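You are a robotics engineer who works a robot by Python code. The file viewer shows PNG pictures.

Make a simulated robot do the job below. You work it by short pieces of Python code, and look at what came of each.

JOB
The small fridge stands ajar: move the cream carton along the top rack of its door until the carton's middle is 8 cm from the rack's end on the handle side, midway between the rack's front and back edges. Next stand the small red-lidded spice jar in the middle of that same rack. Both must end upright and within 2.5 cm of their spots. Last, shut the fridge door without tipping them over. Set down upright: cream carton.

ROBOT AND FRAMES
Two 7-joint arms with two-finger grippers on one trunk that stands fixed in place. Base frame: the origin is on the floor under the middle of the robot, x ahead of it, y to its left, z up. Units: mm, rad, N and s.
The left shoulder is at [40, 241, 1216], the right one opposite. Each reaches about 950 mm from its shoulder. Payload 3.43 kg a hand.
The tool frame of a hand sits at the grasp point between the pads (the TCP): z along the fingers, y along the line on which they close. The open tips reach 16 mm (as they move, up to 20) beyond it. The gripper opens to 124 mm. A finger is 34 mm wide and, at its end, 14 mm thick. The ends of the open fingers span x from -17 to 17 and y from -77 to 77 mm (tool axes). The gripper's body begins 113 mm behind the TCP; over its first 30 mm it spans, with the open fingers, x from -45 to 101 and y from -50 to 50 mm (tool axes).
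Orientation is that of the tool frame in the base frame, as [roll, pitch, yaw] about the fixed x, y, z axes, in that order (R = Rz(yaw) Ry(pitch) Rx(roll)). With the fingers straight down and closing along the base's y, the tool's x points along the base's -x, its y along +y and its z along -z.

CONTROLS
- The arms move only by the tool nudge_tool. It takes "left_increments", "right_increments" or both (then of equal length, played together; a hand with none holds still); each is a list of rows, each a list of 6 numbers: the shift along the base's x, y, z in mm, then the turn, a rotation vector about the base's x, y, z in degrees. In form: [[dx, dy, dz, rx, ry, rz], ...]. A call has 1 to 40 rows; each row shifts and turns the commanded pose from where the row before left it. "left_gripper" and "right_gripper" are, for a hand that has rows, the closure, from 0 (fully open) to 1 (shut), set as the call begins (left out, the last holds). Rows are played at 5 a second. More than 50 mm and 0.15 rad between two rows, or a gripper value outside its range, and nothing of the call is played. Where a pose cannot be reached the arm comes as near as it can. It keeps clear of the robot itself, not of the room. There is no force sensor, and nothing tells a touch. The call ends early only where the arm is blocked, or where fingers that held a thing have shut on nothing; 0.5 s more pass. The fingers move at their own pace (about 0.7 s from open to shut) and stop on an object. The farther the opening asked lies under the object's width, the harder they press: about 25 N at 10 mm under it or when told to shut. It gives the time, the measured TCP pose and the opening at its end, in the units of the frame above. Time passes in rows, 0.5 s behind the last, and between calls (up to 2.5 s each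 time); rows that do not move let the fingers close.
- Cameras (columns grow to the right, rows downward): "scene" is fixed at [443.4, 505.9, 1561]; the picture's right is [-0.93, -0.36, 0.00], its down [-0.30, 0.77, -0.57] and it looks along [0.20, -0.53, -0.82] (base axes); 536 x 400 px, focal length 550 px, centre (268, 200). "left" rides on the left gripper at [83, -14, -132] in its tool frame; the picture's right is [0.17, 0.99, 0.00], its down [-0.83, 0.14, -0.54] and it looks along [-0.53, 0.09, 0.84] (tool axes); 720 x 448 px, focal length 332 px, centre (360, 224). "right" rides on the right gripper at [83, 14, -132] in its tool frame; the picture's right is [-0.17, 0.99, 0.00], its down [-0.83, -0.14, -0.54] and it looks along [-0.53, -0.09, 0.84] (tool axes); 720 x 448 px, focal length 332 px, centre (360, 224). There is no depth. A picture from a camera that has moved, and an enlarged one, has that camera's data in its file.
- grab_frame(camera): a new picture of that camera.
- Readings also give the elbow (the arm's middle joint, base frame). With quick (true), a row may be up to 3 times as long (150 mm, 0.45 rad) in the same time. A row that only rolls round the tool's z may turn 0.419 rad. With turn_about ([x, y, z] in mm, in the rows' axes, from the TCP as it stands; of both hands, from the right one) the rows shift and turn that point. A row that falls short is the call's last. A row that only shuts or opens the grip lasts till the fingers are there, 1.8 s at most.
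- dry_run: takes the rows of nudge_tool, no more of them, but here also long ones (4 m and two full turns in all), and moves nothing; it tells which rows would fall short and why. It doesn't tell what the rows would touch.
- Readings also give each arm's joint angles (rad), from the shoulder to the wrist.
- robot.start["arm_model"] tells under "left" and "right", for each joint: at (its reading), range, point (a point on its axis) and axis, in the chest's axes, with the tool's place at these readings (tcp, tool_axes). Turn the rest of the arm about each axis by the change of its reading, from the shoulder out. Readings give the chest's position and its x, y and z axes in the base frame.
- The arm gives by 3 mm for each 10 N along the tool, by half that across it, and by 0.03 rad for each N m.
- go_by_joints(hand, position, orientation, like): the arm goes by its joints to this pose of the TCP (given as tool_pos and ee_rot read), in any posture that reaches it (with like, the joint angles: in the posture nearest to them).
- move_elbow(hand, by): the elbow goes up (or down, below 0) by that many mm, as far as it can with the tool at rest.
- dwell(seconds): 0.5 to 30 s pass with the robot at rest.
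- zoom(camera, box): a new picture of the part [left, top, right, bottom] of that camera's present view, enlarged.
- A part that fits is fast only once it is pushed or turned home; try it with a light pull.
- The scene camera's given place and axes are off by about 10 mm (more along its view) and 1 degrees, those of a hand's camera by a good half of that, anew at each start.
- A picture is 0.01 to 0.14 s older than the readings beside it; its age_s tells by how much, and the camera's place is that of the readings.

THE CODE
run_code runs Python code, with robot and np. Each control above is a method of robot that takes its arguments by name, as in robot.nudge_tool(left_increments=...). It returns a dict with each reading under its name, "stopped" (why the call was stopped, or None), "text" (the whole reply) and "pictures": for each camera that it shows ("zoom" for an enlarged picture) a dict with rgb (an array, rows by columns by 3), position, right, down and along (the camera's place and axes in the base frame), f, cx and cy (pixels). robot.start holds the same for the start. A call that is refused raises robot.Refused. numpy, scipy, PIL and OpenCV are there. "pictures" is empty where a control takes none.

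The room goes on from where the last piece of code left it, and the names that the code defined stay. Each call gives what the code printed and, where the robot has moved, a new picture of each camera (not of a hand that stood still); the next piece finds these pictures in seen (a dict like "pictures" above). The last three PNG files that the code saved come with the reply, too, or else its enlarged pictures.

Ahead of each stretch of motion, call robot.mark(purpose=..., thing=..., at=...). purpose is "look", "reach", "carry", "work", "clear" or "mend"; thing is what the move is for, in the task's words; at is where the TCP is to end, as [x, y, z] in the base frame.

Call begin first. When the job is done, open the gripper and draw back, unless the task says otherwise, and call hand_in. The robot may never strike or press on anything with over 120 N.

Request:
begin()

```text
The code runs in /workdir/runs/start0.
t: 0.0
left_tool_pos: [324.9, 101.2, 1177.5]
left_ee_rot: [-3.14, -0.001, 3.142]
left_opening: 124.0
left_joint angles: [1.958, 0.609, -1.307, 2.183, -1.794, 2.196, -2.241]
left_elbow: [332.2, 425.0, 1341.6]
right_tool_pos: [391.5, -140.0, 1125.2]
right_ee_rot: [3.138, -0.001, 3.139]
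right_opening: 123.9
right_joint angles: [1.848, 0.721, -1.41, 2.119, -1.969, 2.173, -2.45]
right_elbow: [320.8, -459.3, 1301.0]
chest position: [0.2, -0.2, 1216.6]
chest axes: [[1.0, 0.0, 0.0], [0.0, 1.0, 0.0], [0.0, 0.0, 1.0]]
at 0 s; pictures: scene, right, left
```

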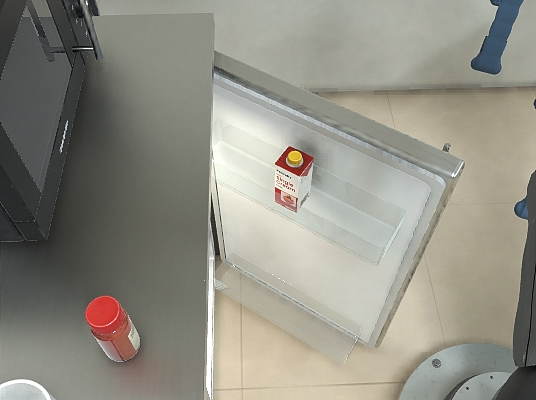

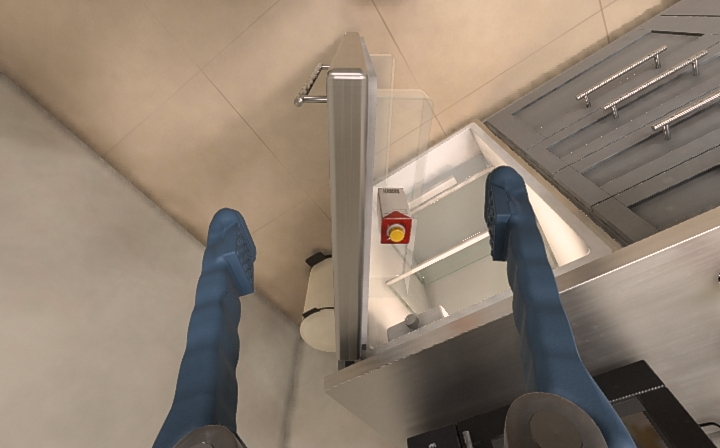

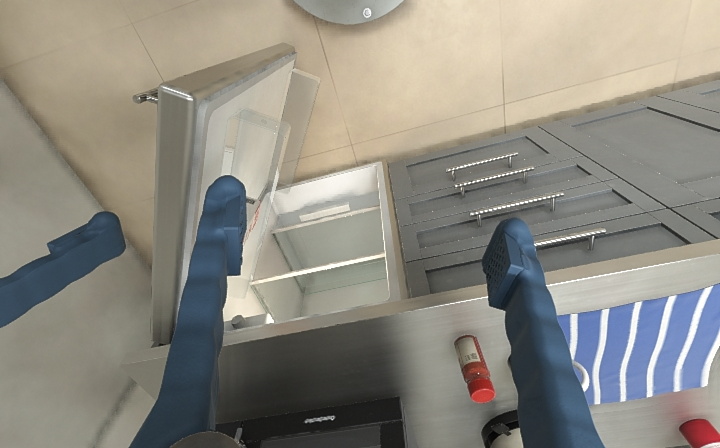

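```python
from PIL import Image
import json
print(robot.start.keys())
for k,p in robot.start['pictures'].items():
    print(k,{a:(np.round(b,4).tolist() if a!='rgb' else b.shape) for a,b in p.items()})
print(robot.start['arm_model'])
S0=robot.start['pictures']
def save(p,name,s=1):
    im=Image.fromarray(np.asarray(p['rgb']).astype('uint8'))
    if s!=1: im=im.resize((int(im.width*s),int(im.height*s)),Image.LANCZOS)
    im.save(name)
z=robot.zoom(camera='scene',box=[200,30,480,240])
print(z['text'])
print({a:(np.round(b,4).tolist() if a!='rgb' else b.shape) for a,b in z['pictures']['zoom'].items()})
```

```text
dict_keys(['stopped', 'text', 't', 'left_tool_pos', 'left_ee_rot', 'left_opening', 'left_joint angles', 'left_elbow', 'right_tool_pos', 'right_ee_rot', 'right_opening', 'right_joint angles', 'right_elbow', 'chest position', 'chest axes', 'pictures', 'arm_model'])
scene {'position': [443.4, 505.9, 1561.0], 'right': [-0.9325, -0.3612, 0.0], 'down': [-0.2978, 0.7688, -0.566], 'along': [0.2044, -0.5278, -0.8244], 'f': 549.5, 'cx': 268.0, 'cy': 200.0, 'age_s': 0.048, 'rgb': (400, 536, 3)}
right {'position': [308.3, -126.7, 1257.1], 'right': [0.1664, 0.9861, 0.0009], 'down': [0.8307, -0.1407, 0.5387], 'along': [0.5313, -0.0889, -0.8425], 'f': 332.2, 'cx': 360.0, 'cy': 224.0, 'age_s': 0.018, 'rgb': (448, 720, 3)}
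left {'position': [241.0, 86.9, 1308.7], 'right': [-0.1686, 0.9856, -0.0017], 'down': [0.8307, 0.143, 0.538], 'along': [0.5305, 0.0894, -0.8429], 'f': 332.2, 'cx': 360.0, 'cy': 224.0, 'age_s': 0.04, 'rgb': (448, 720, 3)}
{'left': {'at': [1.95826, 0.60982, -1.30725, 2.18376, -1.79437, 2.19493, -2.2417], 'range': [[-1.15192, 2.96706], [-0.40143, 2.56563], [-2.56563, 2.56563], [0.03491, 2.51327], [-2.86234, 2.86234], [-2.86234, 2.86234], [-3.00197, 3.00197]], 'point': [[40.0, 168.3, 0.0], [40.0, 241.2, 0.0], [123.4, 304.2, 34.0], [330.9, 426.3, 127.5], [347.3, 322.7, 163.8], [325.0, 101.7, 206.8], [324.9, 101.6, 151.8]], 'axis': [[0.0, -1.0, 0.0], [-0.3779, 0.0, 0.9258], [-0.759, -0.5727, -0.3098], [0.503, -0.2136, -0.8375], [0.0984, 0.9768, -0.19], [0.6776, 0.5407, 0.4984], [0.001, 0.002, 1.0]], 'slides': [False, False, False, False, False, False, False], 'tcp': [324.7, 101.2, -38.2], 'tool_axes': [[-1.0, -0.002, 0.001], [-0.002, 1.0, -0.002], [-0.001, -0.002, -1.0]]}, 'right': {'at': [1.84778, 0.72117, -1.4104, 2.1197, -1.96803, 2.17276, -2.45097], 'range': [[-1.15192, 2.96706], [-0.40143, 2.56563], [-2.56563, 2.56563], [0.03491, 2.51327], [-2.86234, 2.86234], [-2.86234, 2.86234], [-3.00197, 3.00197]], 'point': [[40.0, -168.4, 0.0], [40.0, -241.3, 0.0], [119.4, -313.8, 22.6], [322.8, -459.9, 85.6], [364.4, -361.4, 115.2], [391.7, -140.4, 155.0], [391.7, -140.3, 100.0]], 'axis': [[0.0, -1.0, 0.0], [0.2734, 0.0, -0.9619], [0.7224, -0.6603, 0.2053], [-0.3713, -0.12, 0.9207], [0.1207, 0.977, 0.176], [-0.5504, 0.6697, -0.4985], [-0.0009, 0.0017, -1.0]], 'slides': [False, False, False, False, False, False, False], 'tcp': [391.5, -140.0, -90.0], 'tool_axes': [[-1.0, 0.0024, 0.0009], [0.0024, 1.0, 0.0017], [-0.0009, 0.0017, -1.0]]}}
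1.90 times; it has an f, cx and cy of its own
{'position': [443.4, 505.9, 1561.0], 'right': [-0.9325, -0.3612, 0.0], 'down': [-0.2978, 0.7688, -0.566], 'along': [0.2044, -0.5278, -0.8244], 'f': 1046.7, 'cx': 130.9, 'cy': 323.8, 'age_s': 0.048, 'rgb': (400, 536, 3)}
at 0 s; pictures: 002_zoom.png
```

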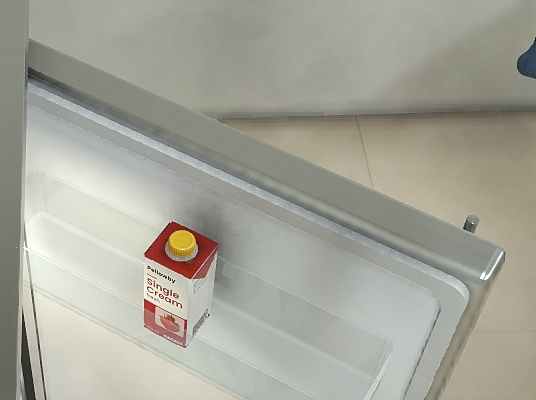

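```python
import cv2
def mosaic(cam,box,s=4):
    # returns picture dict with resolution s*
    base=robot.grab_frame(camera=cam)['pictures'][cam]
    H,W=base['rgb'].shape[:2]
    l,t,r,b=box
    out=np.zeros((int((b-t)*s),int((r-l)*s),3),np.uint8)
    tw,th=W/s,H/s
    nx=int(np.ceil((r-l)/(tw*0.95))); ny=int(np.ceil((b-t)/(th*0.95)))
    xs=np.linspace(l,r-tw,nx) if nx>1 else [min(max(0,(l+r-tw)/2),W-tw)]
    ys=np.linspace(t,b-th,ny) if ny>1 else [min(max(0,(t+b-th)/2),H-th)]
    F=base['f']*s; CX=(base['cx']-l)*s; CY=(base['cy']-t)*s
    for y in ys:
        for x in xs:
            x=max(0,x);y=max(0,y)
            bx=[int(round(x)),int(round(y)),int(min(W,round(x+tw))),int(min(H,round(y+th)))]
            z=robot.zoom(camera=cam,box=bx)['pictures']['zoom']
            k=F/z['f']
            M=np.array([[k,0,CX-k*z['cx']+0.5*(k-1)],[0,k,CY-k*z['cy']+0.5*(k-1)]])
            w=cv2.warpAffine(np.asarray(z['rgb']).astype('uint8'),M,(out.shape[1],out.shape[0]),flags=cv2.INTER_CUBIC,borderMode=cv2.BORDER_REPLICATE)
            m=cv2.warpAffine(np.ones(z['rgb'].shape[:2],np.uint8),M,(out.shape[1],out.shape[0]),flags=cv2.INTER_NEAREST)>0
            out[m]=w[m]
    p=dict(base); p.update(rgb=out,f=F,cx=CX,cy=CY)
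    return p
def ray(p,u,v):
    d=np.array(p['along'])+np.array(p['right'])*(u-p['cx'])/p['f']+np.array(p['down'])*(v-p['cy'])/p['f']
    return np.array(p['position'],float),d/np.linalg.norm(d)
def proj(p,X):
    d=np.array(X,float)-np.array(p['position'])
    z=d@np.array(p['along'])
    return np.array([p['cx']+p['f']*(d@np.array(p['right']))/z,p['cy']+p['f']*(d@np.array(p['down']))/z]).T
def tri(*obs):
    A=np.zeros((3,3));b=np.zeros(3);R=[]
    for p,u,v in obs:
        o,d=ray(p,u,v);P=np.eye(3)-np.outer(d,d);A+=P;b+=P@o;R.append((o,P))
    X=np.linalg.solve(A,b)
    return np.round(X,1),[round(float(np.linalg.norm(P@(X-o))),1) for o,P in R]
def onz(p,u,v,z):
    o,d=ray(p,u,v);return np.round(o+d*(z-o[2])/d[2],1)
ms=mosaic('scene',[190,30,490,380],4); save(ms,'ms.png')
mr=mosaic('right',[270,20,520,400],3); save(mr,'mr.png')
ml=mosaic('left',[120,30,420,380],3.5); save(ml,'ml.png')
```

```text
at 0 s; pictures: ms.png, mr.png, ml.png
```

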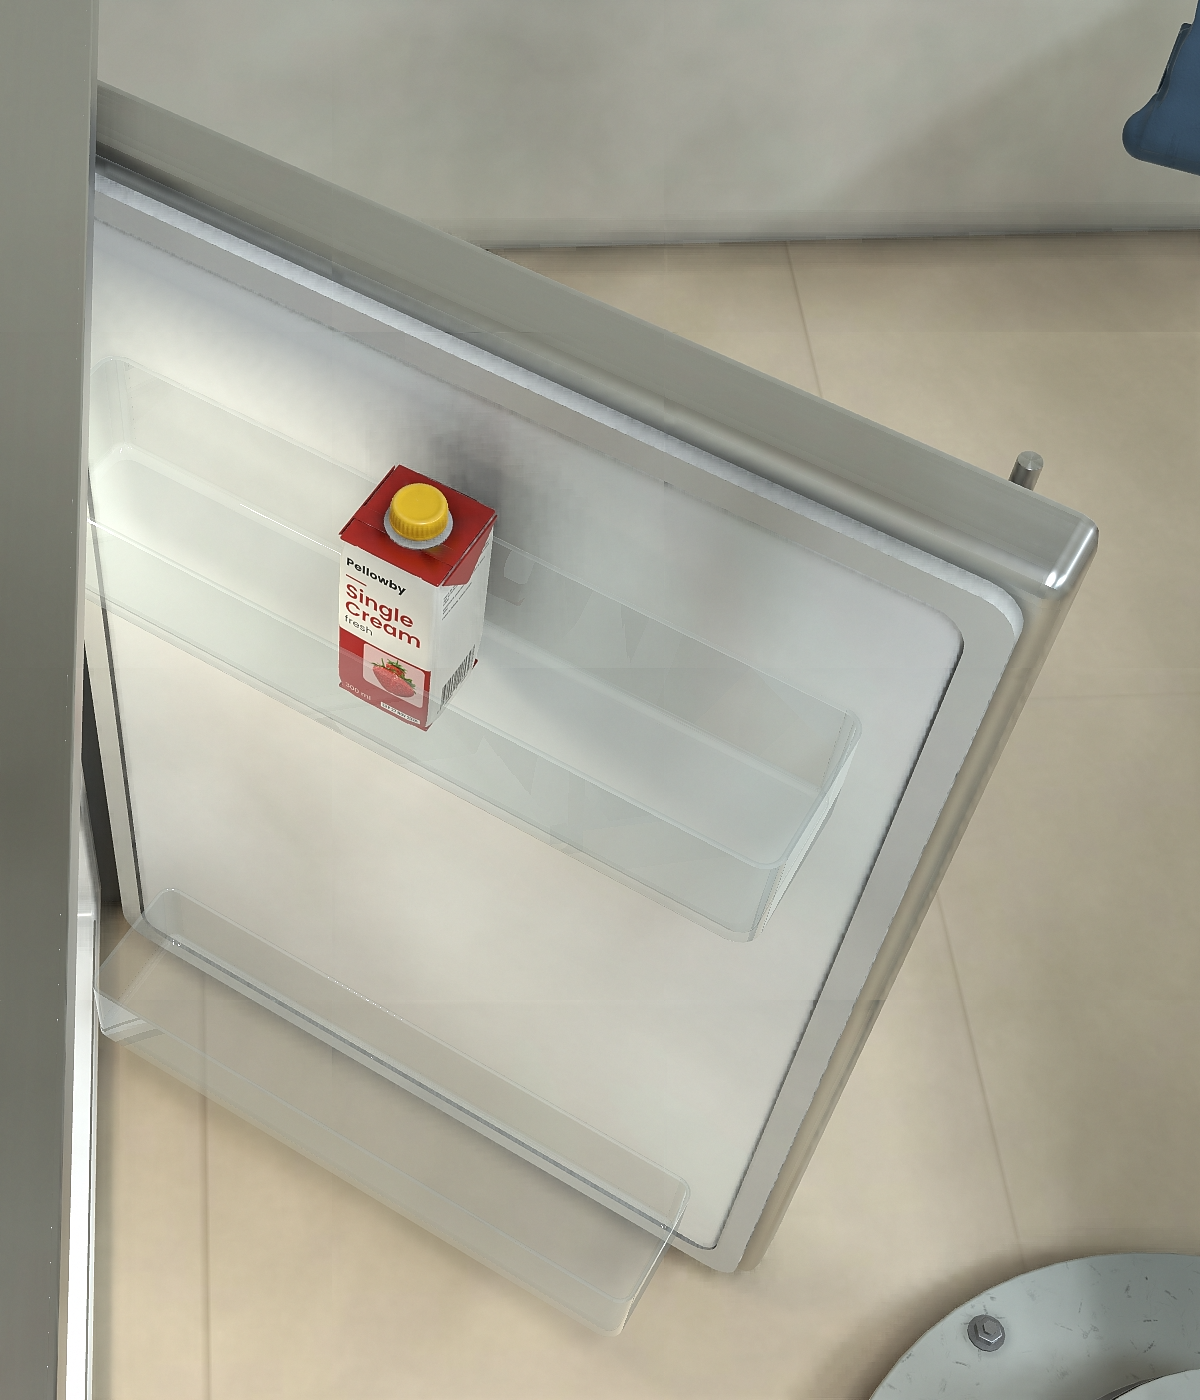

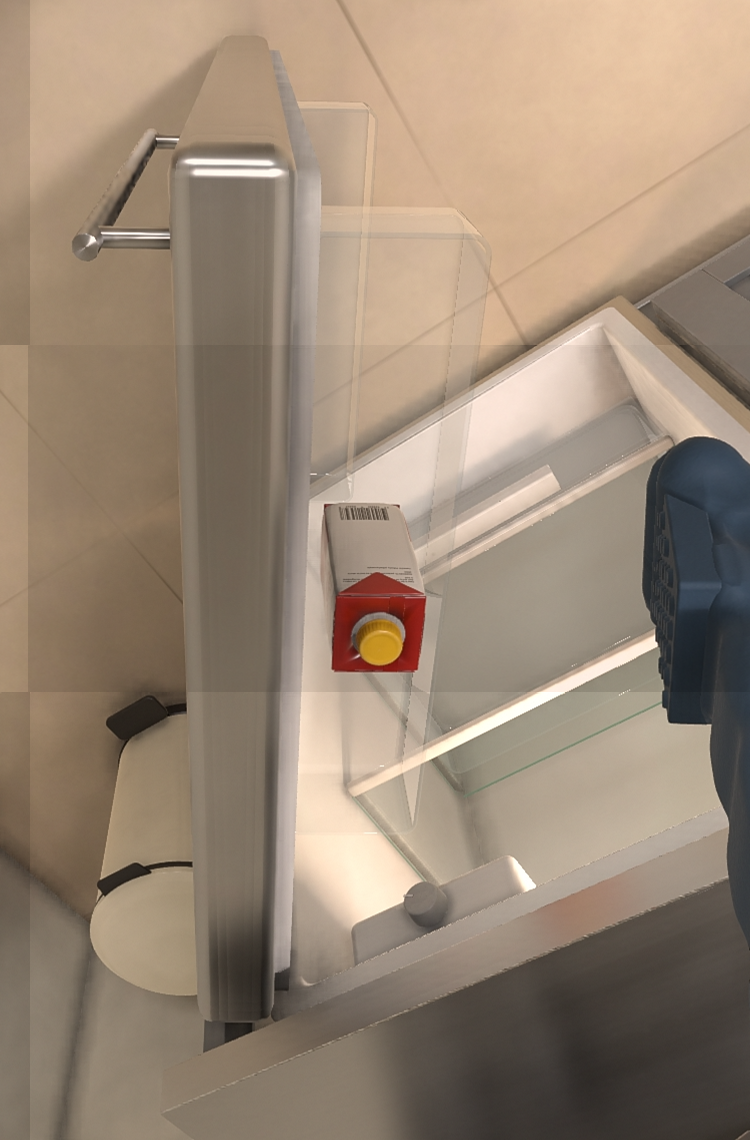

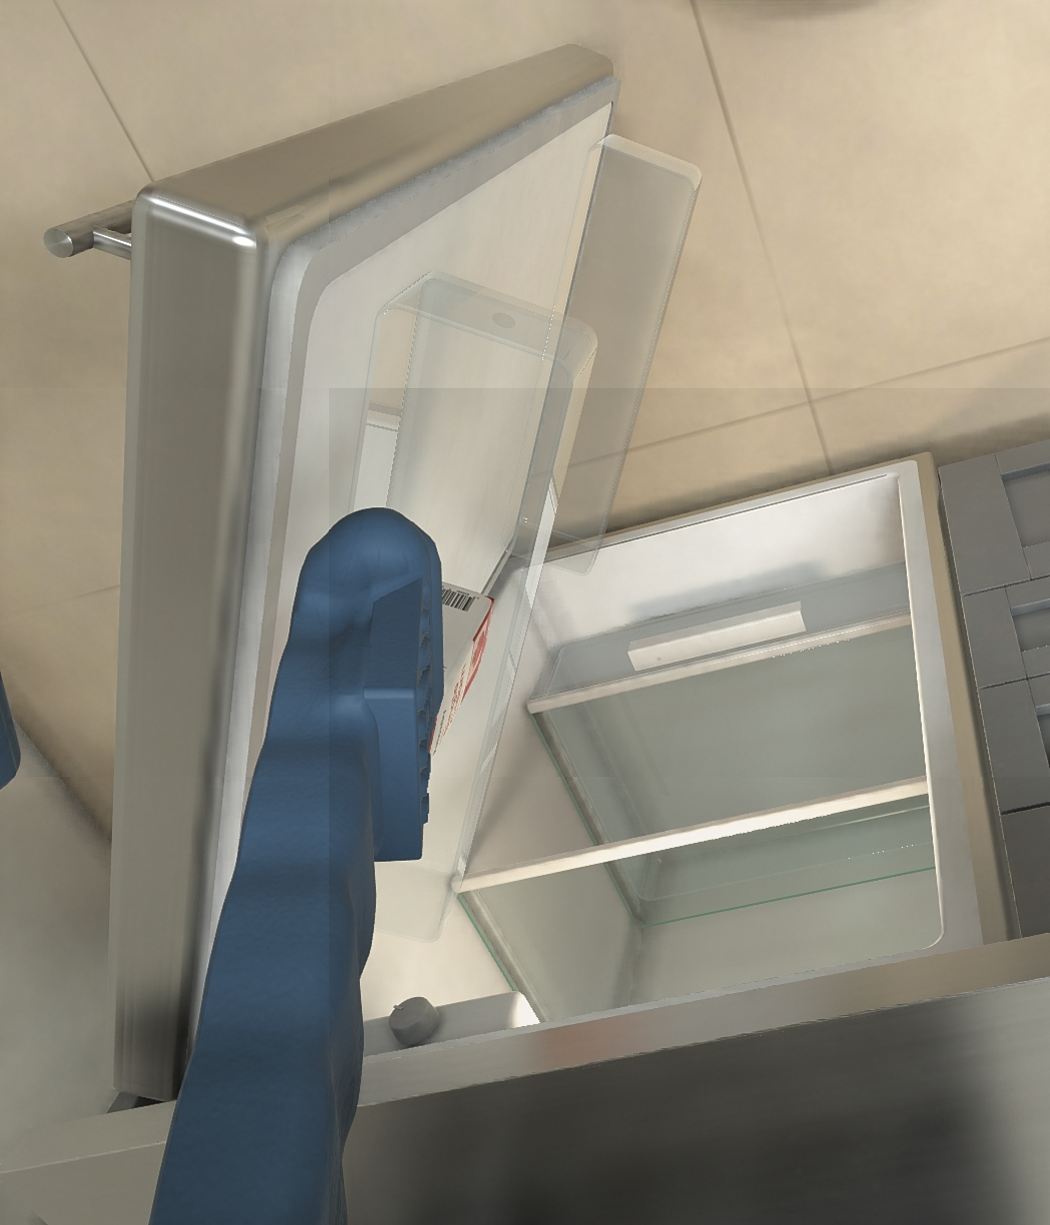

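```python
print('handle top',tri((ms,1030,462),(mr,85,246),(ml,59,242)), tri((mr,85,246),(ml,59,242)))
print('cap',tri((ms,419,503),(mr,378,644)))
print('door outer',tri((ms,1088,520),(mr,182,172),(ml,150,203)),tri((mr,182,172),(ml,150,203)))
print('door inner',tri((ms,1050,578),(mr,279,172),(ml,250,240)),tri((mr,279,172),(ml,250,240)))
for n,a,b in [('A',(397,465),(332,670)),('B',(496,513),(336,594)),('C',(440,587),(426,596)),('D',(340,535),(418,671)),('Cb',(427,730),(400,504)),('Bb',(477,662),(324,504))]:
    print(n,tri((ms,*a),(mr,*b)))
print('Cb',tri((ml,494,598),(mr,400,504)))
print('knob',tri((ml,411,1024),(mr,424,906)))
js=mosaic('scene',[40,270,174,370],5); save(js,'js.png')
jl=mosaic('left',[420,280,720,448],4); save(jl,'jl.png')
```

```text
handle top (array([ 388.3, -213. ,  808.4]), [16.9, 9.3, 11.2]) (array([ 400. , -223.5,  793.4]), [4.8, 4.8])
cap (array([ 635.9, -115.1,  774. ]), [8.8, 8.8])
door outer (array([ 361.7, -163.6,  832.2]), [15.7, 9.5, 9.7]) (array([ 373.2, -172.5,  813.2]), [3.4, 3.4])
door inner (array([ 369.6, -126.9,  831.2]), [14.2, 8.0, 9.5]) (array([ 379.7, -132.9,  816.5]), [3.8, 3.8])
A (array([ 657.1, -143.8,  762.2]), [10.1, 10.1])
B (array([ 605. , -134.4,  759.9]), [10.3, 10.3])
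C (array([615. , -83.3, 760.3]), [10.1, 10.1])
D (array([666.7, -92.9, 763.1]), [9.4, 9.4])
Cb (array([616.8, -85. , 636.6]), [10.1, 10.1])
Bb (array([ 607.9, -136. ,  634.8]), [11.2, 11.2])
Cb (array([651.4, -85.1, 604.5]), [7.0, 7.0])
knob (array([ 941. , -108.7,  728.8]), [8.2, 8.2])
at 0 s; pictures: js.png, jl.png
```

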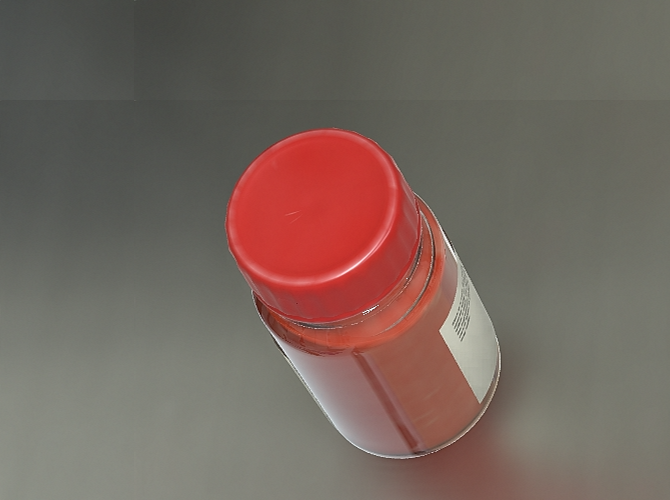

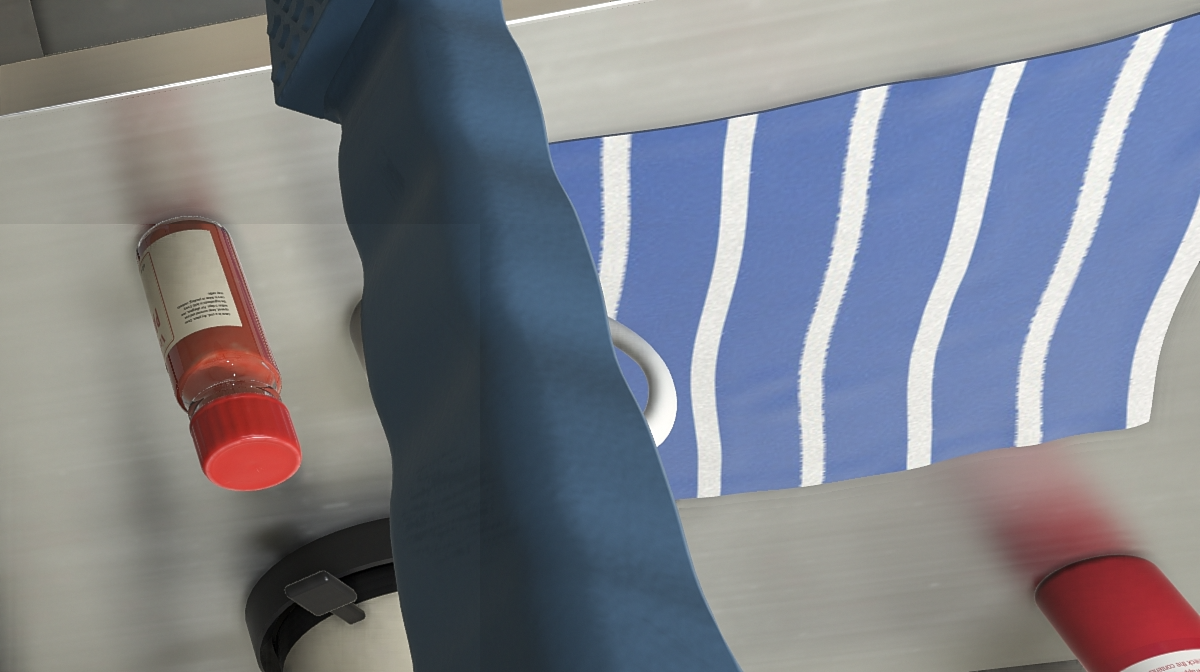

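```python
FS=mosaic('scene',[0,0,536,400],3); save(FS,'FS.png')
FR=mosaic('right',[0,0,720,448],2.5); save(FR,'FR.png')
FL=mosaic('left',[0,0,720,448],2.5); save(FL,'FL.png')
```

```text
at 0 s; pictures: FS.png, FR.png, FL.png
```

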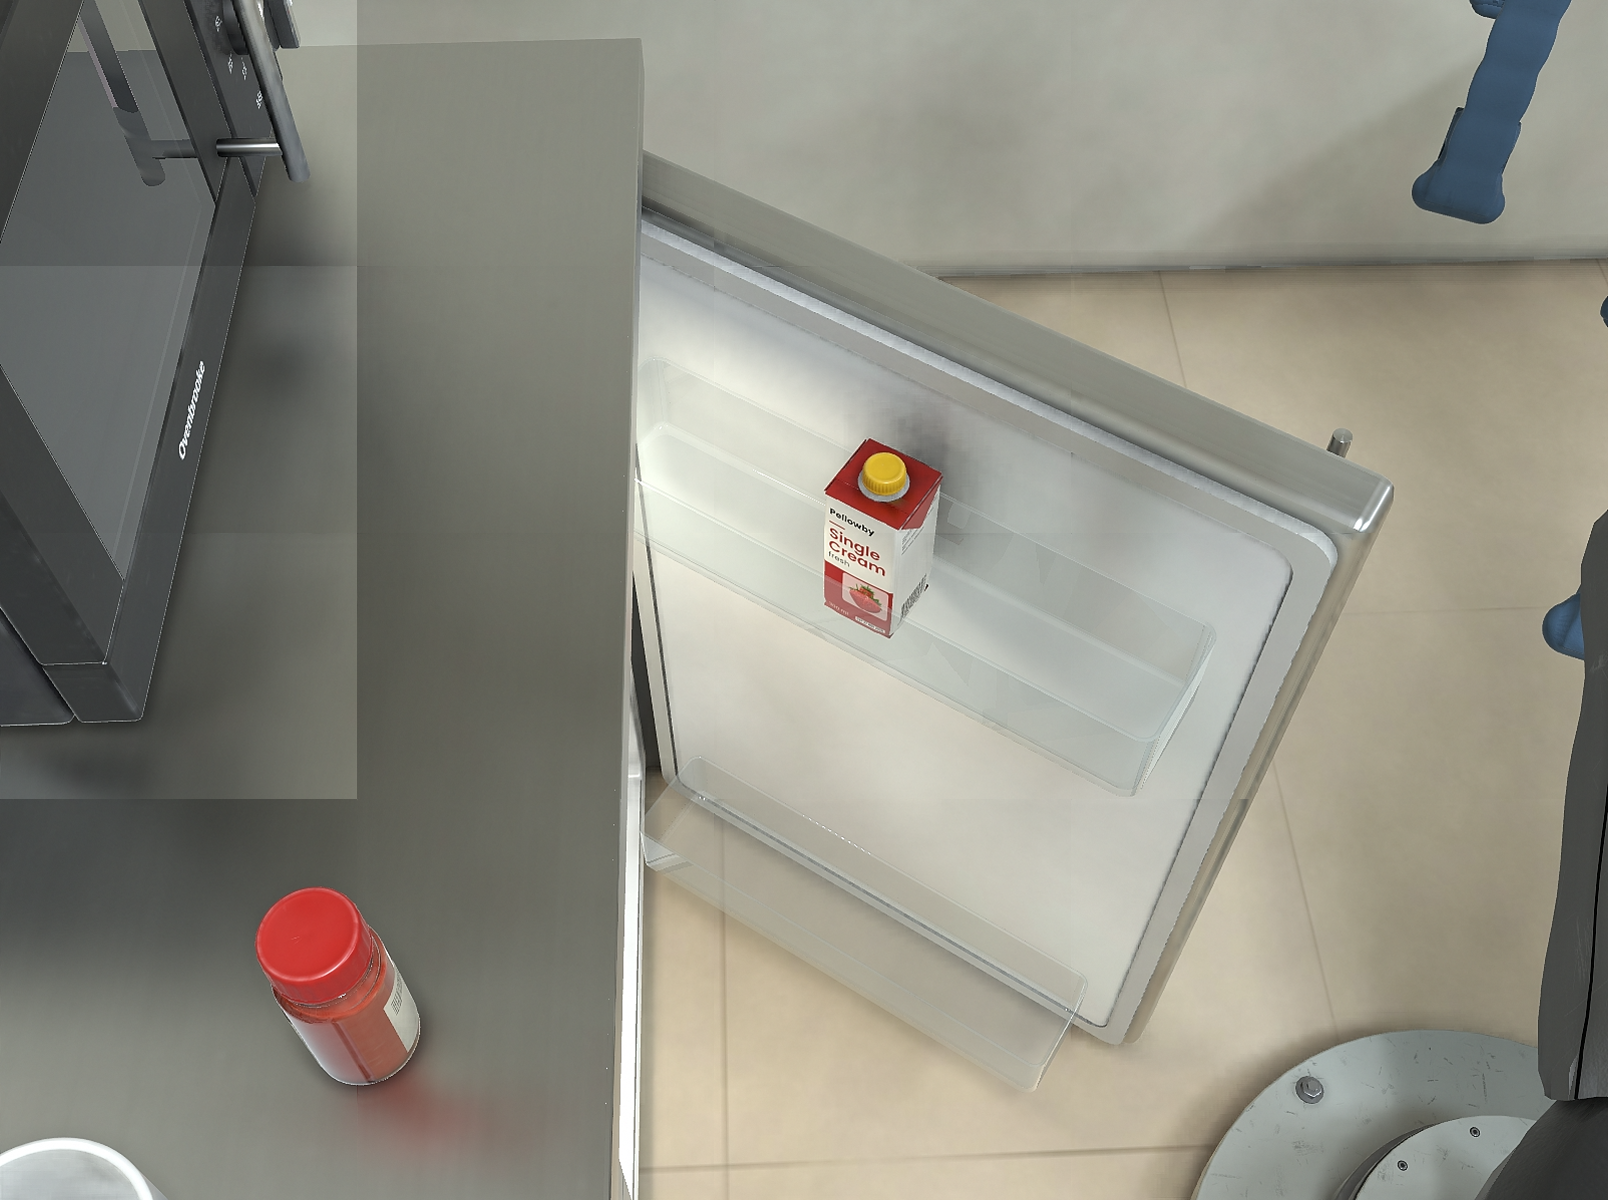

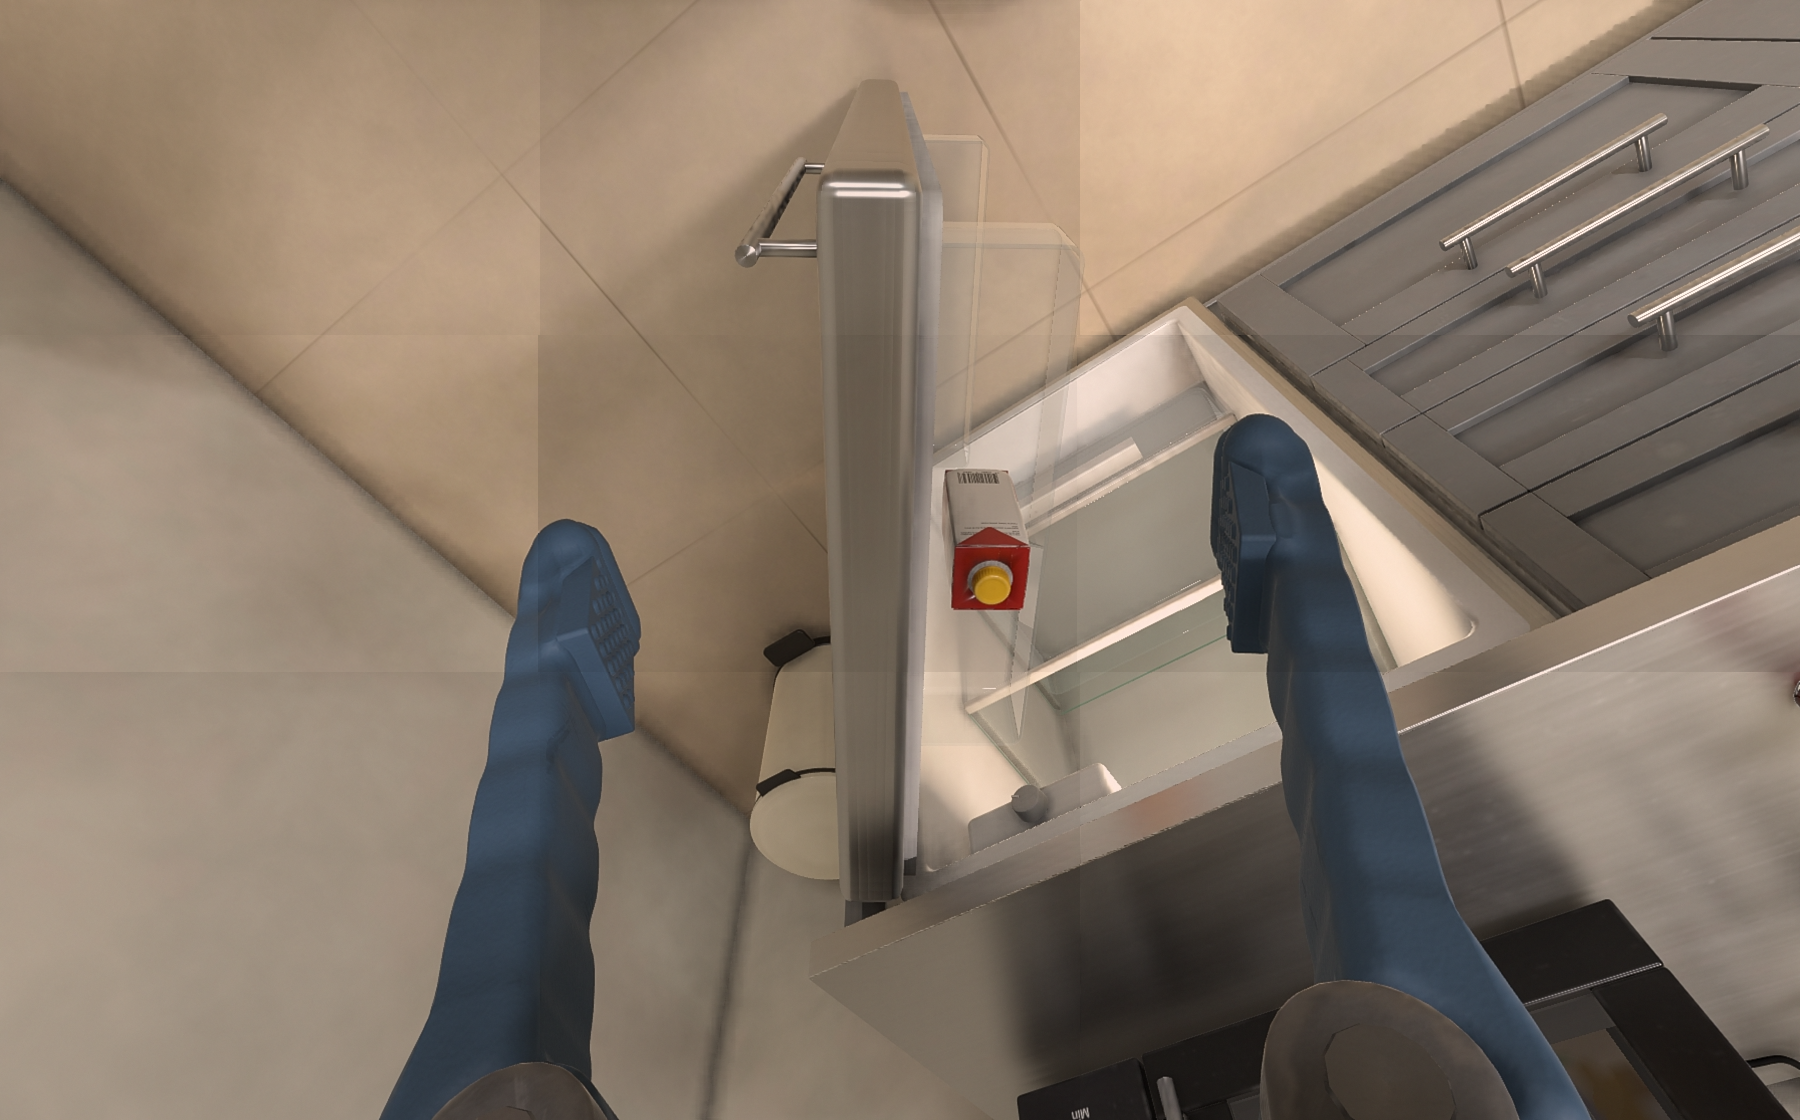

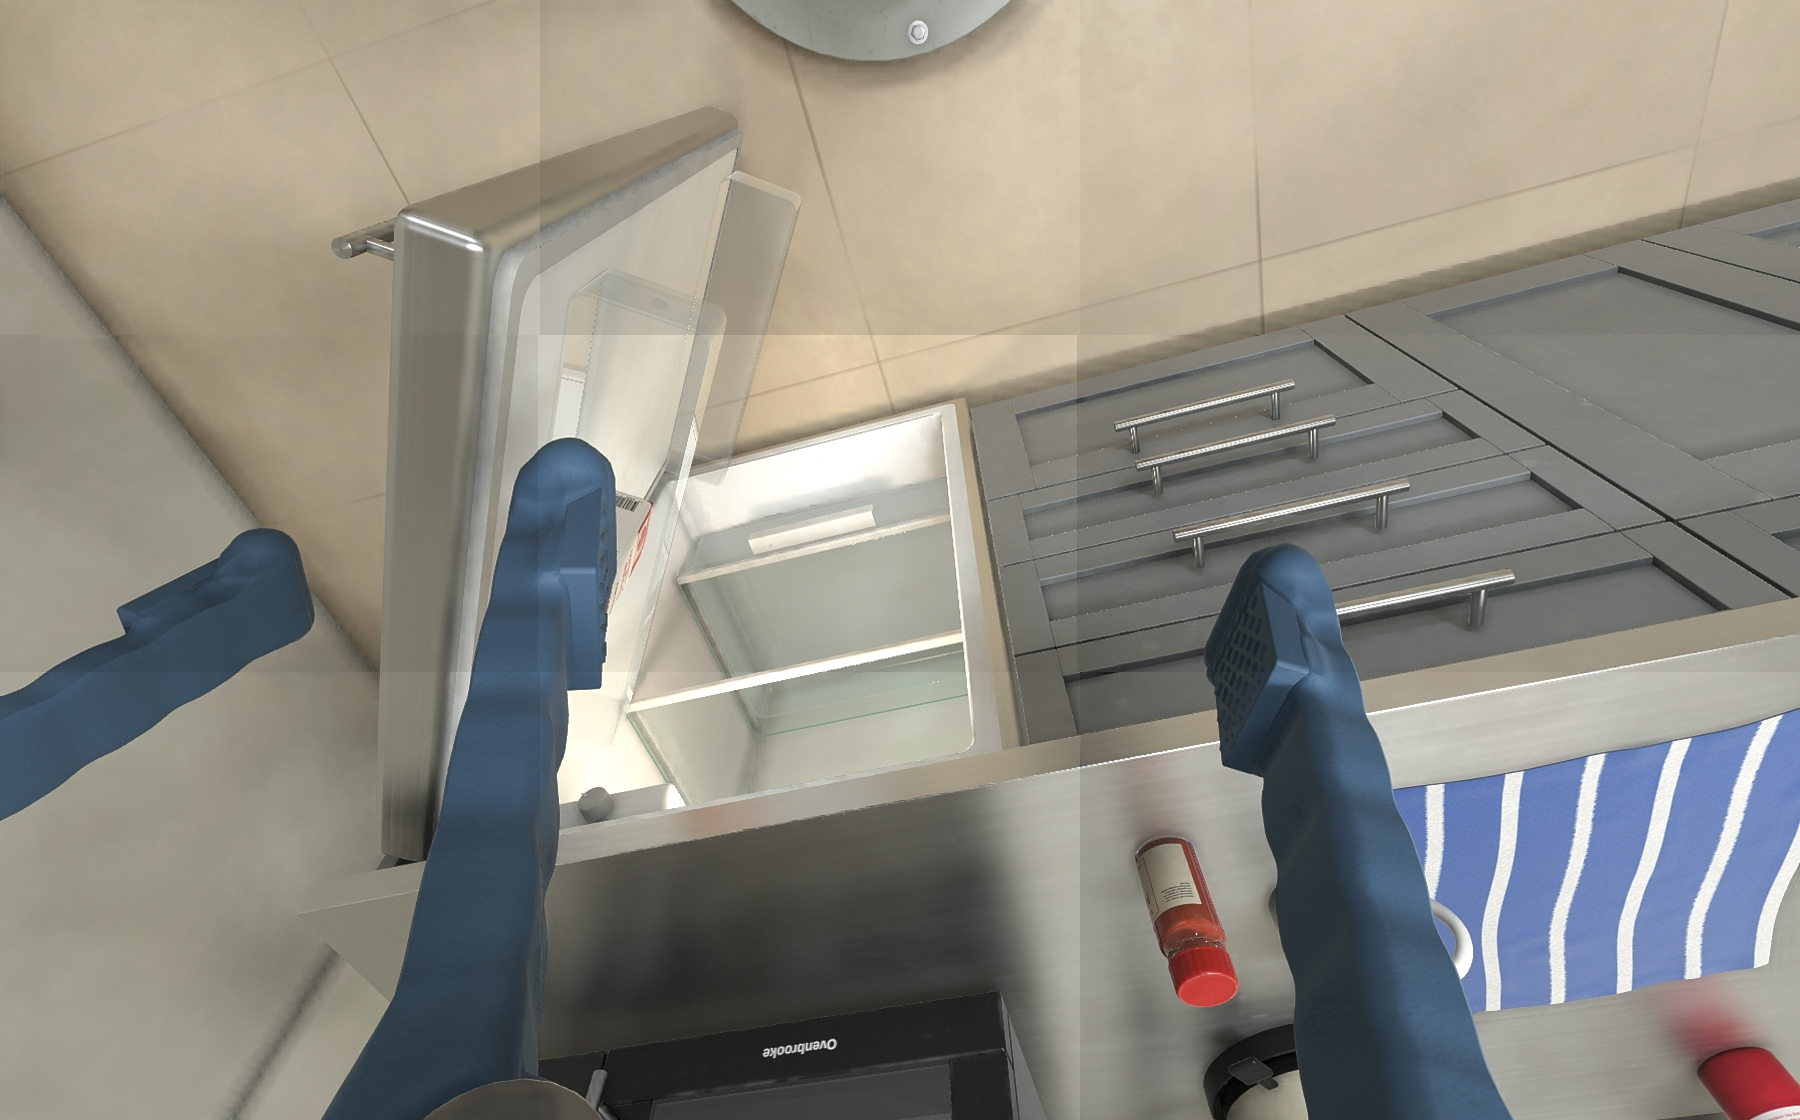

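```python
from scipy.optimize import least_squares
from scipy.spatial.transform import Rotation as Rot
for p in (ms,js,FS): p['cam']='scene'
for p in (mr,FR): p['cam']='right'
for p in (ml,jl,FL): p['cam']='left'
CAL={c:np.zeros(6) for c in ('scene','left','right')}
def cor(p,cal=None):
    c=(cal or CAL)[p['cam']]
    R=np.array([p['right'],p['down'],p['along']],float).T
    R2=R@Rot.from_rotvec(np.radians(c[3:])).as_matrix()
    q=dict(p); q.update(position=np.array(p['position'])+R@c[:3],right=R2[:,0],down=R2[:,1],along=R2[:,2]); return q
OBS={
'htop':[(ms,1030,462),(mr,85,246),(ml,59,242)],
'cap':[(ms,419,503),(mr,378,644)],
'A':[(ms,397,465),(mr,332,670)],'B':[(ms,496,513),(mr,336,594)],'C':[(ms,440,587),(mr,426,596)],'D':[(ms,340,535),(mr,418,671)],
'Cb':[(ms,427,730),(mr,400,504),(ml,494,598)],'Bb':[(ms,477,662),(mr,324,504)],
'ctr':[(FS,641,39),(FR,810,977),(FL,298,913)],
'T1':[(FS,727,1165),(FR,1087,288),(FL,880,362)],
'T2':[(FR,502,175),(FL,329,58)],'T3':[(FR,1505,22),(FL,1260,262)],
'T5':[(FS,1159,270),(FR,258,393)],
'h1':[(FR,1442,245),(FL,1116,428)],'h2':[(FR,1666,119),(FL,1294,384)],'h3':[(FR,1510,270),(FL,1137,466)],'h4':[(FR,1768,130),(FL,1335,420)],'h5':[(FR,1632,320),(FL,1175,536)],
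'd1':[(FR,1142,456),(FL,875,526)],'d2':[(FR,1132,438),(FL,872,505)],
'mw':[(FS,141,718),(FR,1610,899),(FL,999,992)],
'mwh':[(FS,299,177),(FR,1165,1080),(FL,600,1073)],
'lid':[(js,312,204),(jl,252,463)],
'fl':[(FR,1192,297),(FL,965,399)],
'knob':[(ml,411,1024),(mr,424,906)],
}
def toolT(r,h): return Rot.from_euler('xyz',r[h+'_ee_rot']).as_matrix(),np.array(r[h+'_tool_pos'],float)
TR0=toolT(robot.start,'right');TL0=toolT(robot.start,'left')
FING=[ # point idx, sign, pic, T, u,v
(0,-1,FR,TR0,634,731),(0,1,FR,TR0,1232,652),(0,-1,FL,TL0,601,688),(0,1,FL,TL0,1223,765),
(1,-1,FR,TR0,588,630),(1,1,FR,TR0,1241,537),(1,-1,FL,TL0,597,569),(1,1,FL,TL0,1278,665)]
def extra(P):
    r=[P[k][2]/1 for k in ('T1','T2','T3')]+[P['T5'][2]/5]
    r+=list((P['C']-P['Cb'])[:2]/0.7)+list((P['B']-P['Bb'])[:2]/0.7)
    r+=[(P[k][2]-P['A'][2])/0.7 for k in 'BCD']
    return r
def BA(extra=extra,verbose=True):
    names=list(OBS)
    x0=np.concatenate([CAL[c] for c in ('scene','left','right')]+[[15,62,-25,-15,62,-25]]+[tri(*[(cor(p),u,v) for p,u,v in OBS[n]])[0] for n in names])
    def unpack(x):
        return dict(scene=x[:6],left=x[6:12],right=x[12:18]),x[18:24].reshape(2,3),{n:x[24+3*i:27+3*i] for i,n in enumerate(names)}
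    def res(x):
        cal,F,P=unpack(x); cache={}
        def cc(p):
            if id(p) not in cache: cache[id(p)]=cor(p,cal)
            return cache[id(p)]
        r=list(cal['scene']/[7,7,12,.7,.7,.7])+list(cal['left']/[4,4,6,.4,.4,.4])+list(cal['right']/[4,4,6,.4,.4,.4])
        for n in names:
            for p,u,v in OBS[n]: r+=list((proj(cc(p),P[n])-[u,v])/p['f']/0.0018)
        for i,s,p,T,u,v in FING: r+=list((proj(cc(p),T[0]@(F[i]*[1,s,1])+T[1])-[u,v])/p['f']/0.005)
        r+=list((F[:,1]-62.5)/1)
        return np.array(r+extra(P))
    s=least_squares(res,x0,loss='soft_l1',f_scale=2)
    cal,F,P=unpack(s.x); CAL.update(cal)
    sd=np.sqrt(np.diag(np.linalg.inv(s.jac.T@s.jac)))
    if verbose:
        print('cost',s.cost,{k:np.round(v,2).tolist() for k,v in cal.items()},F.round(1))
        for i,n in enumerate(names): print(n,P[n].round(1),sd[24+3*i:27+3*i].round(1),[np.round(proj(cor(p),P[n])-[u,v],1).tolist() for p,u,v in OBS[n]])
    return P
P=BA()
```

```text
cost 12.074456715336872 {'scene': [1.5, -5.68, 1.07, 0.57, -0.62, -1.08], 'left': [-8.23, -1.88, 3.99, 0.58, -0.34, 0.1], 'right': [-1.07, 0.64, -3.34, -0.12, 0.56, 0.23]} [[-30.7  62.4  -5.4]
 [ -3.3  62.3  -5.8]]
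htop [ 391.7 -216.7  817.5] [4.  1.5 4.5] [[0.2, -1.5], [-0.2, -0.0], [0.5, -0.0]]
cap [ 642.2 -114.6  784.4] [4.6 1.9 4.7] [[1.4, 2.3], [-0.2, 0.7]]
A [ 664.5 -143.5  772.2] [4.6 2.  4. ] [[-0.1, -0.9], [0.1, -0.1]]
B [ 611.9 -134.2  772. ] [4.5 1.9 4. ] [[-0.8, -1.4], [0.3, 0.6]]
C [621.1 -83.5 772.2] [4.5 1.9 4. ] [[-1.6, -1.7], [-0.6, -0.6]]
D [673.9 -92.6 772.3] [4.7 2.  4.1] [[-1.9, 1.0], [-0.4, -0.4]]
Cb [621.1 -83.7 654.3] [4.5 2.  4.6] [[-0.0, -0.5], [0.3, -0.3], [0.6, 0.4]]
Bb [ 612.1 -134.2  653.8] [4.5 1.9 5. ] [[1.5, -2.6], [0.5, -1.0]]
ctr [ 879.3 -286.5  909.6] [5.4 2.6 4.7] [[-0.1, 0.7], [0.0, -0.2], [-0.2, 0.3]]
T1 [680.3 109.4  -0. ] [7.4 4.5 1. ] [[-0.5, 0.4], [1.0, 0.5], [-1.2, -1.0]]
T2 [ 389. -685.    0.] [7.1 5.6 1. ] [[-0.1, 0.0], [0.1, 0.0]]
T3 [432.6 653.1  -0. ] [7.5 5.5 1. ] [[0.3, 0.4], [-0.2, -0.6]]
T5 [ 6.2350e+02 -1.1965e+03  4.0000e-01] [8.1 9.7 5. ] [[-0.1, 1.5], [-0.3, 0.3]]
h1 [578.1 384.  401.9] [6.5 5.5 9.7] [[0.2, 0.5], [-0.0, -0.6]]
h2 [493.9 563.7 407.4] [6.3 6.9 9.4] [[-0.3, -0.9], [0.1, 1.2]]
h3 [574.7 381.1 512.9] [5.9 4.9 7.8] [[0.0, 0.1], [-0.0, -0.2]]
h4 [493.  562.7 513.4] [5.8 6.3 7.8] [[-0.3, -0.7], [0.0, 1.0]]
h5 [577.1 382.9 653.9] [5.3 4.2 6. ] [[-0.0, -0.0], [0.0, 0.0]]
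d1 [869.9 137.8 197.3] [11.2  5.  16.9] [[0.2, 0.7], [-0.0, -0.8]]
d2 [849.5 129.4 173.8] [11.   5.  17.3] [[-0.1, -0.4], [0.0, 0.4]]
mw [864.7 260.  924.2] [4.7 2.8 4.3] [[0.2, 0.5], [0.0, 0.4], [-0.1, -0.2]]
mwh [961.4 -42.4 964.9] [5.1 2.3 4.6] [[0.7, -0.7], [-0.5, 0.2], [0.9, 0.0]]
lid [ 699.8  344.5 1010.1] [4.4 2.7 4.2] [[0.6, 1.5], [-0.5, 0.5]]
fl [711.5 256.1  23.8] [ 9.9  6.4 19.9] [[0.0, 0.0], [-0.0, -0.0]]
knob [ 883.6 -105.9  773.1] [7.6 2.6 6.5] [[0.0, -0.6], [0.1, 0.4]]
at 0 s; pictures: none, as the robot has not moved
```

```python
def T(*obs): return tri(*[(cor(p),u,v) for p,u,v in obs])
print('rim front handle',T((ms,783,876),(mr,493,238),(ml,580,372)))
print('floor front handle',T((ms,755,947),(mr,468,207),(ml,601,331)))
print('rim back handle',T((ms,864,713),(ml,380,303)))
print('rim front hinge',T((mr,416,835),(ml,440,944)))
for z in (705,710):
    print(z,'rim back hinge',onz(cor(ms),107,352,z),'front hinge',onz(cor(mr),416,835,z),onz(cor(ml),440,944,z))
print('door outer',T((ms,1088,520),(mr,182,172),(ml,150,203)))
print('door inner',T((ms,1050,578),(mr,279,172),(ml,250,240)))
print('door hinge outer',T((mr,200,1019),(ml,114,1088)))
for z in (845,):
    print([onz(cor(mr),u,v,z) for u,v in [(171,200),(198,1019),(273,1019),(290,200)]])
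    print([onz(cor(ms),u,v,z) for u,v in [(98,82),(1085,514)]])
    print([onz(cor(ml),u,v,z) for u,v in [(134,210),(113,1085)]])
def enh(p,name,box=None,s=1):
    im=np.asarray(p['rgb']).astype('uint8')
    if box: im=im[box[1]:box[3],box[0]:box[2]]
    g=cv2.cvtColor(im,cv2.COLOR_RGB2GRAY).astype(float)
    e=np.clip(128+7*(cv2.GaussianBlur(g,(0,0),0.8)-cv2.GaussianBlur(g,(0,0),10)),0,255).astype('uint8')
    e=cv2.resize(e,None,fx=s,fy=s,interpolation=cv2.INTER_CUBIC)
    Image.fromarray(e).save(name)
enh(ms,'e1.png',[0,0,1000,1000]);enh(mr,'e2.png');enh(ml,'e3.png')
```

```text
rim front handle (array([439. , -25.4, 726.9]), [3.4, 2.4, 2.6])
floor front handle (array([438.3, -26.8, 657.4]), [1.5, 1.1, 1.8])
rim back handle (array([ 423.9, -122.9,  725.9]), [0.5, 0.5])
rim front hinge (array([ 867.1, -103.1,  717.7]), [1.1, 1.1])
705 rim back hinge [ 854.2 -212.3  705. ] front hinge [ 881.8 -102.4  705. ] [ 879.  -106.8  705. ]
710 rim back hinge [ 851.8 -208.1  710. ] front hinge [ 876.6 -102.6  710. ] [ 873.7 -105.3  710. ]
door outer (array([ 364.7, -166.5,  844. ]), [1.1, 1.6, 2.0])
door inner (array([ 372.1, -130.2,  843.5]), [1.0, 0.4, 1.3])
door hinge outer (array([ 912.6, -273.6,  824.1]), [0.6, 0.6])
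[array([ 375.3, -173.5,  845. ]), array([ 882.4, -267.8,  845. ]), array([ 891.4, -218.3,  845. ]), array([ 383. , -127.6,  845. ])]
[array([ 869.6, -258.6,  845. ]), array([ 366. , -169.7,  845. ])]
[array([ 366.7, -170.3,  845. ]), array([ 881.8, -258.8,  845. ])]
at 0 s; pictures: e1.png, e2.png, e3.png
```

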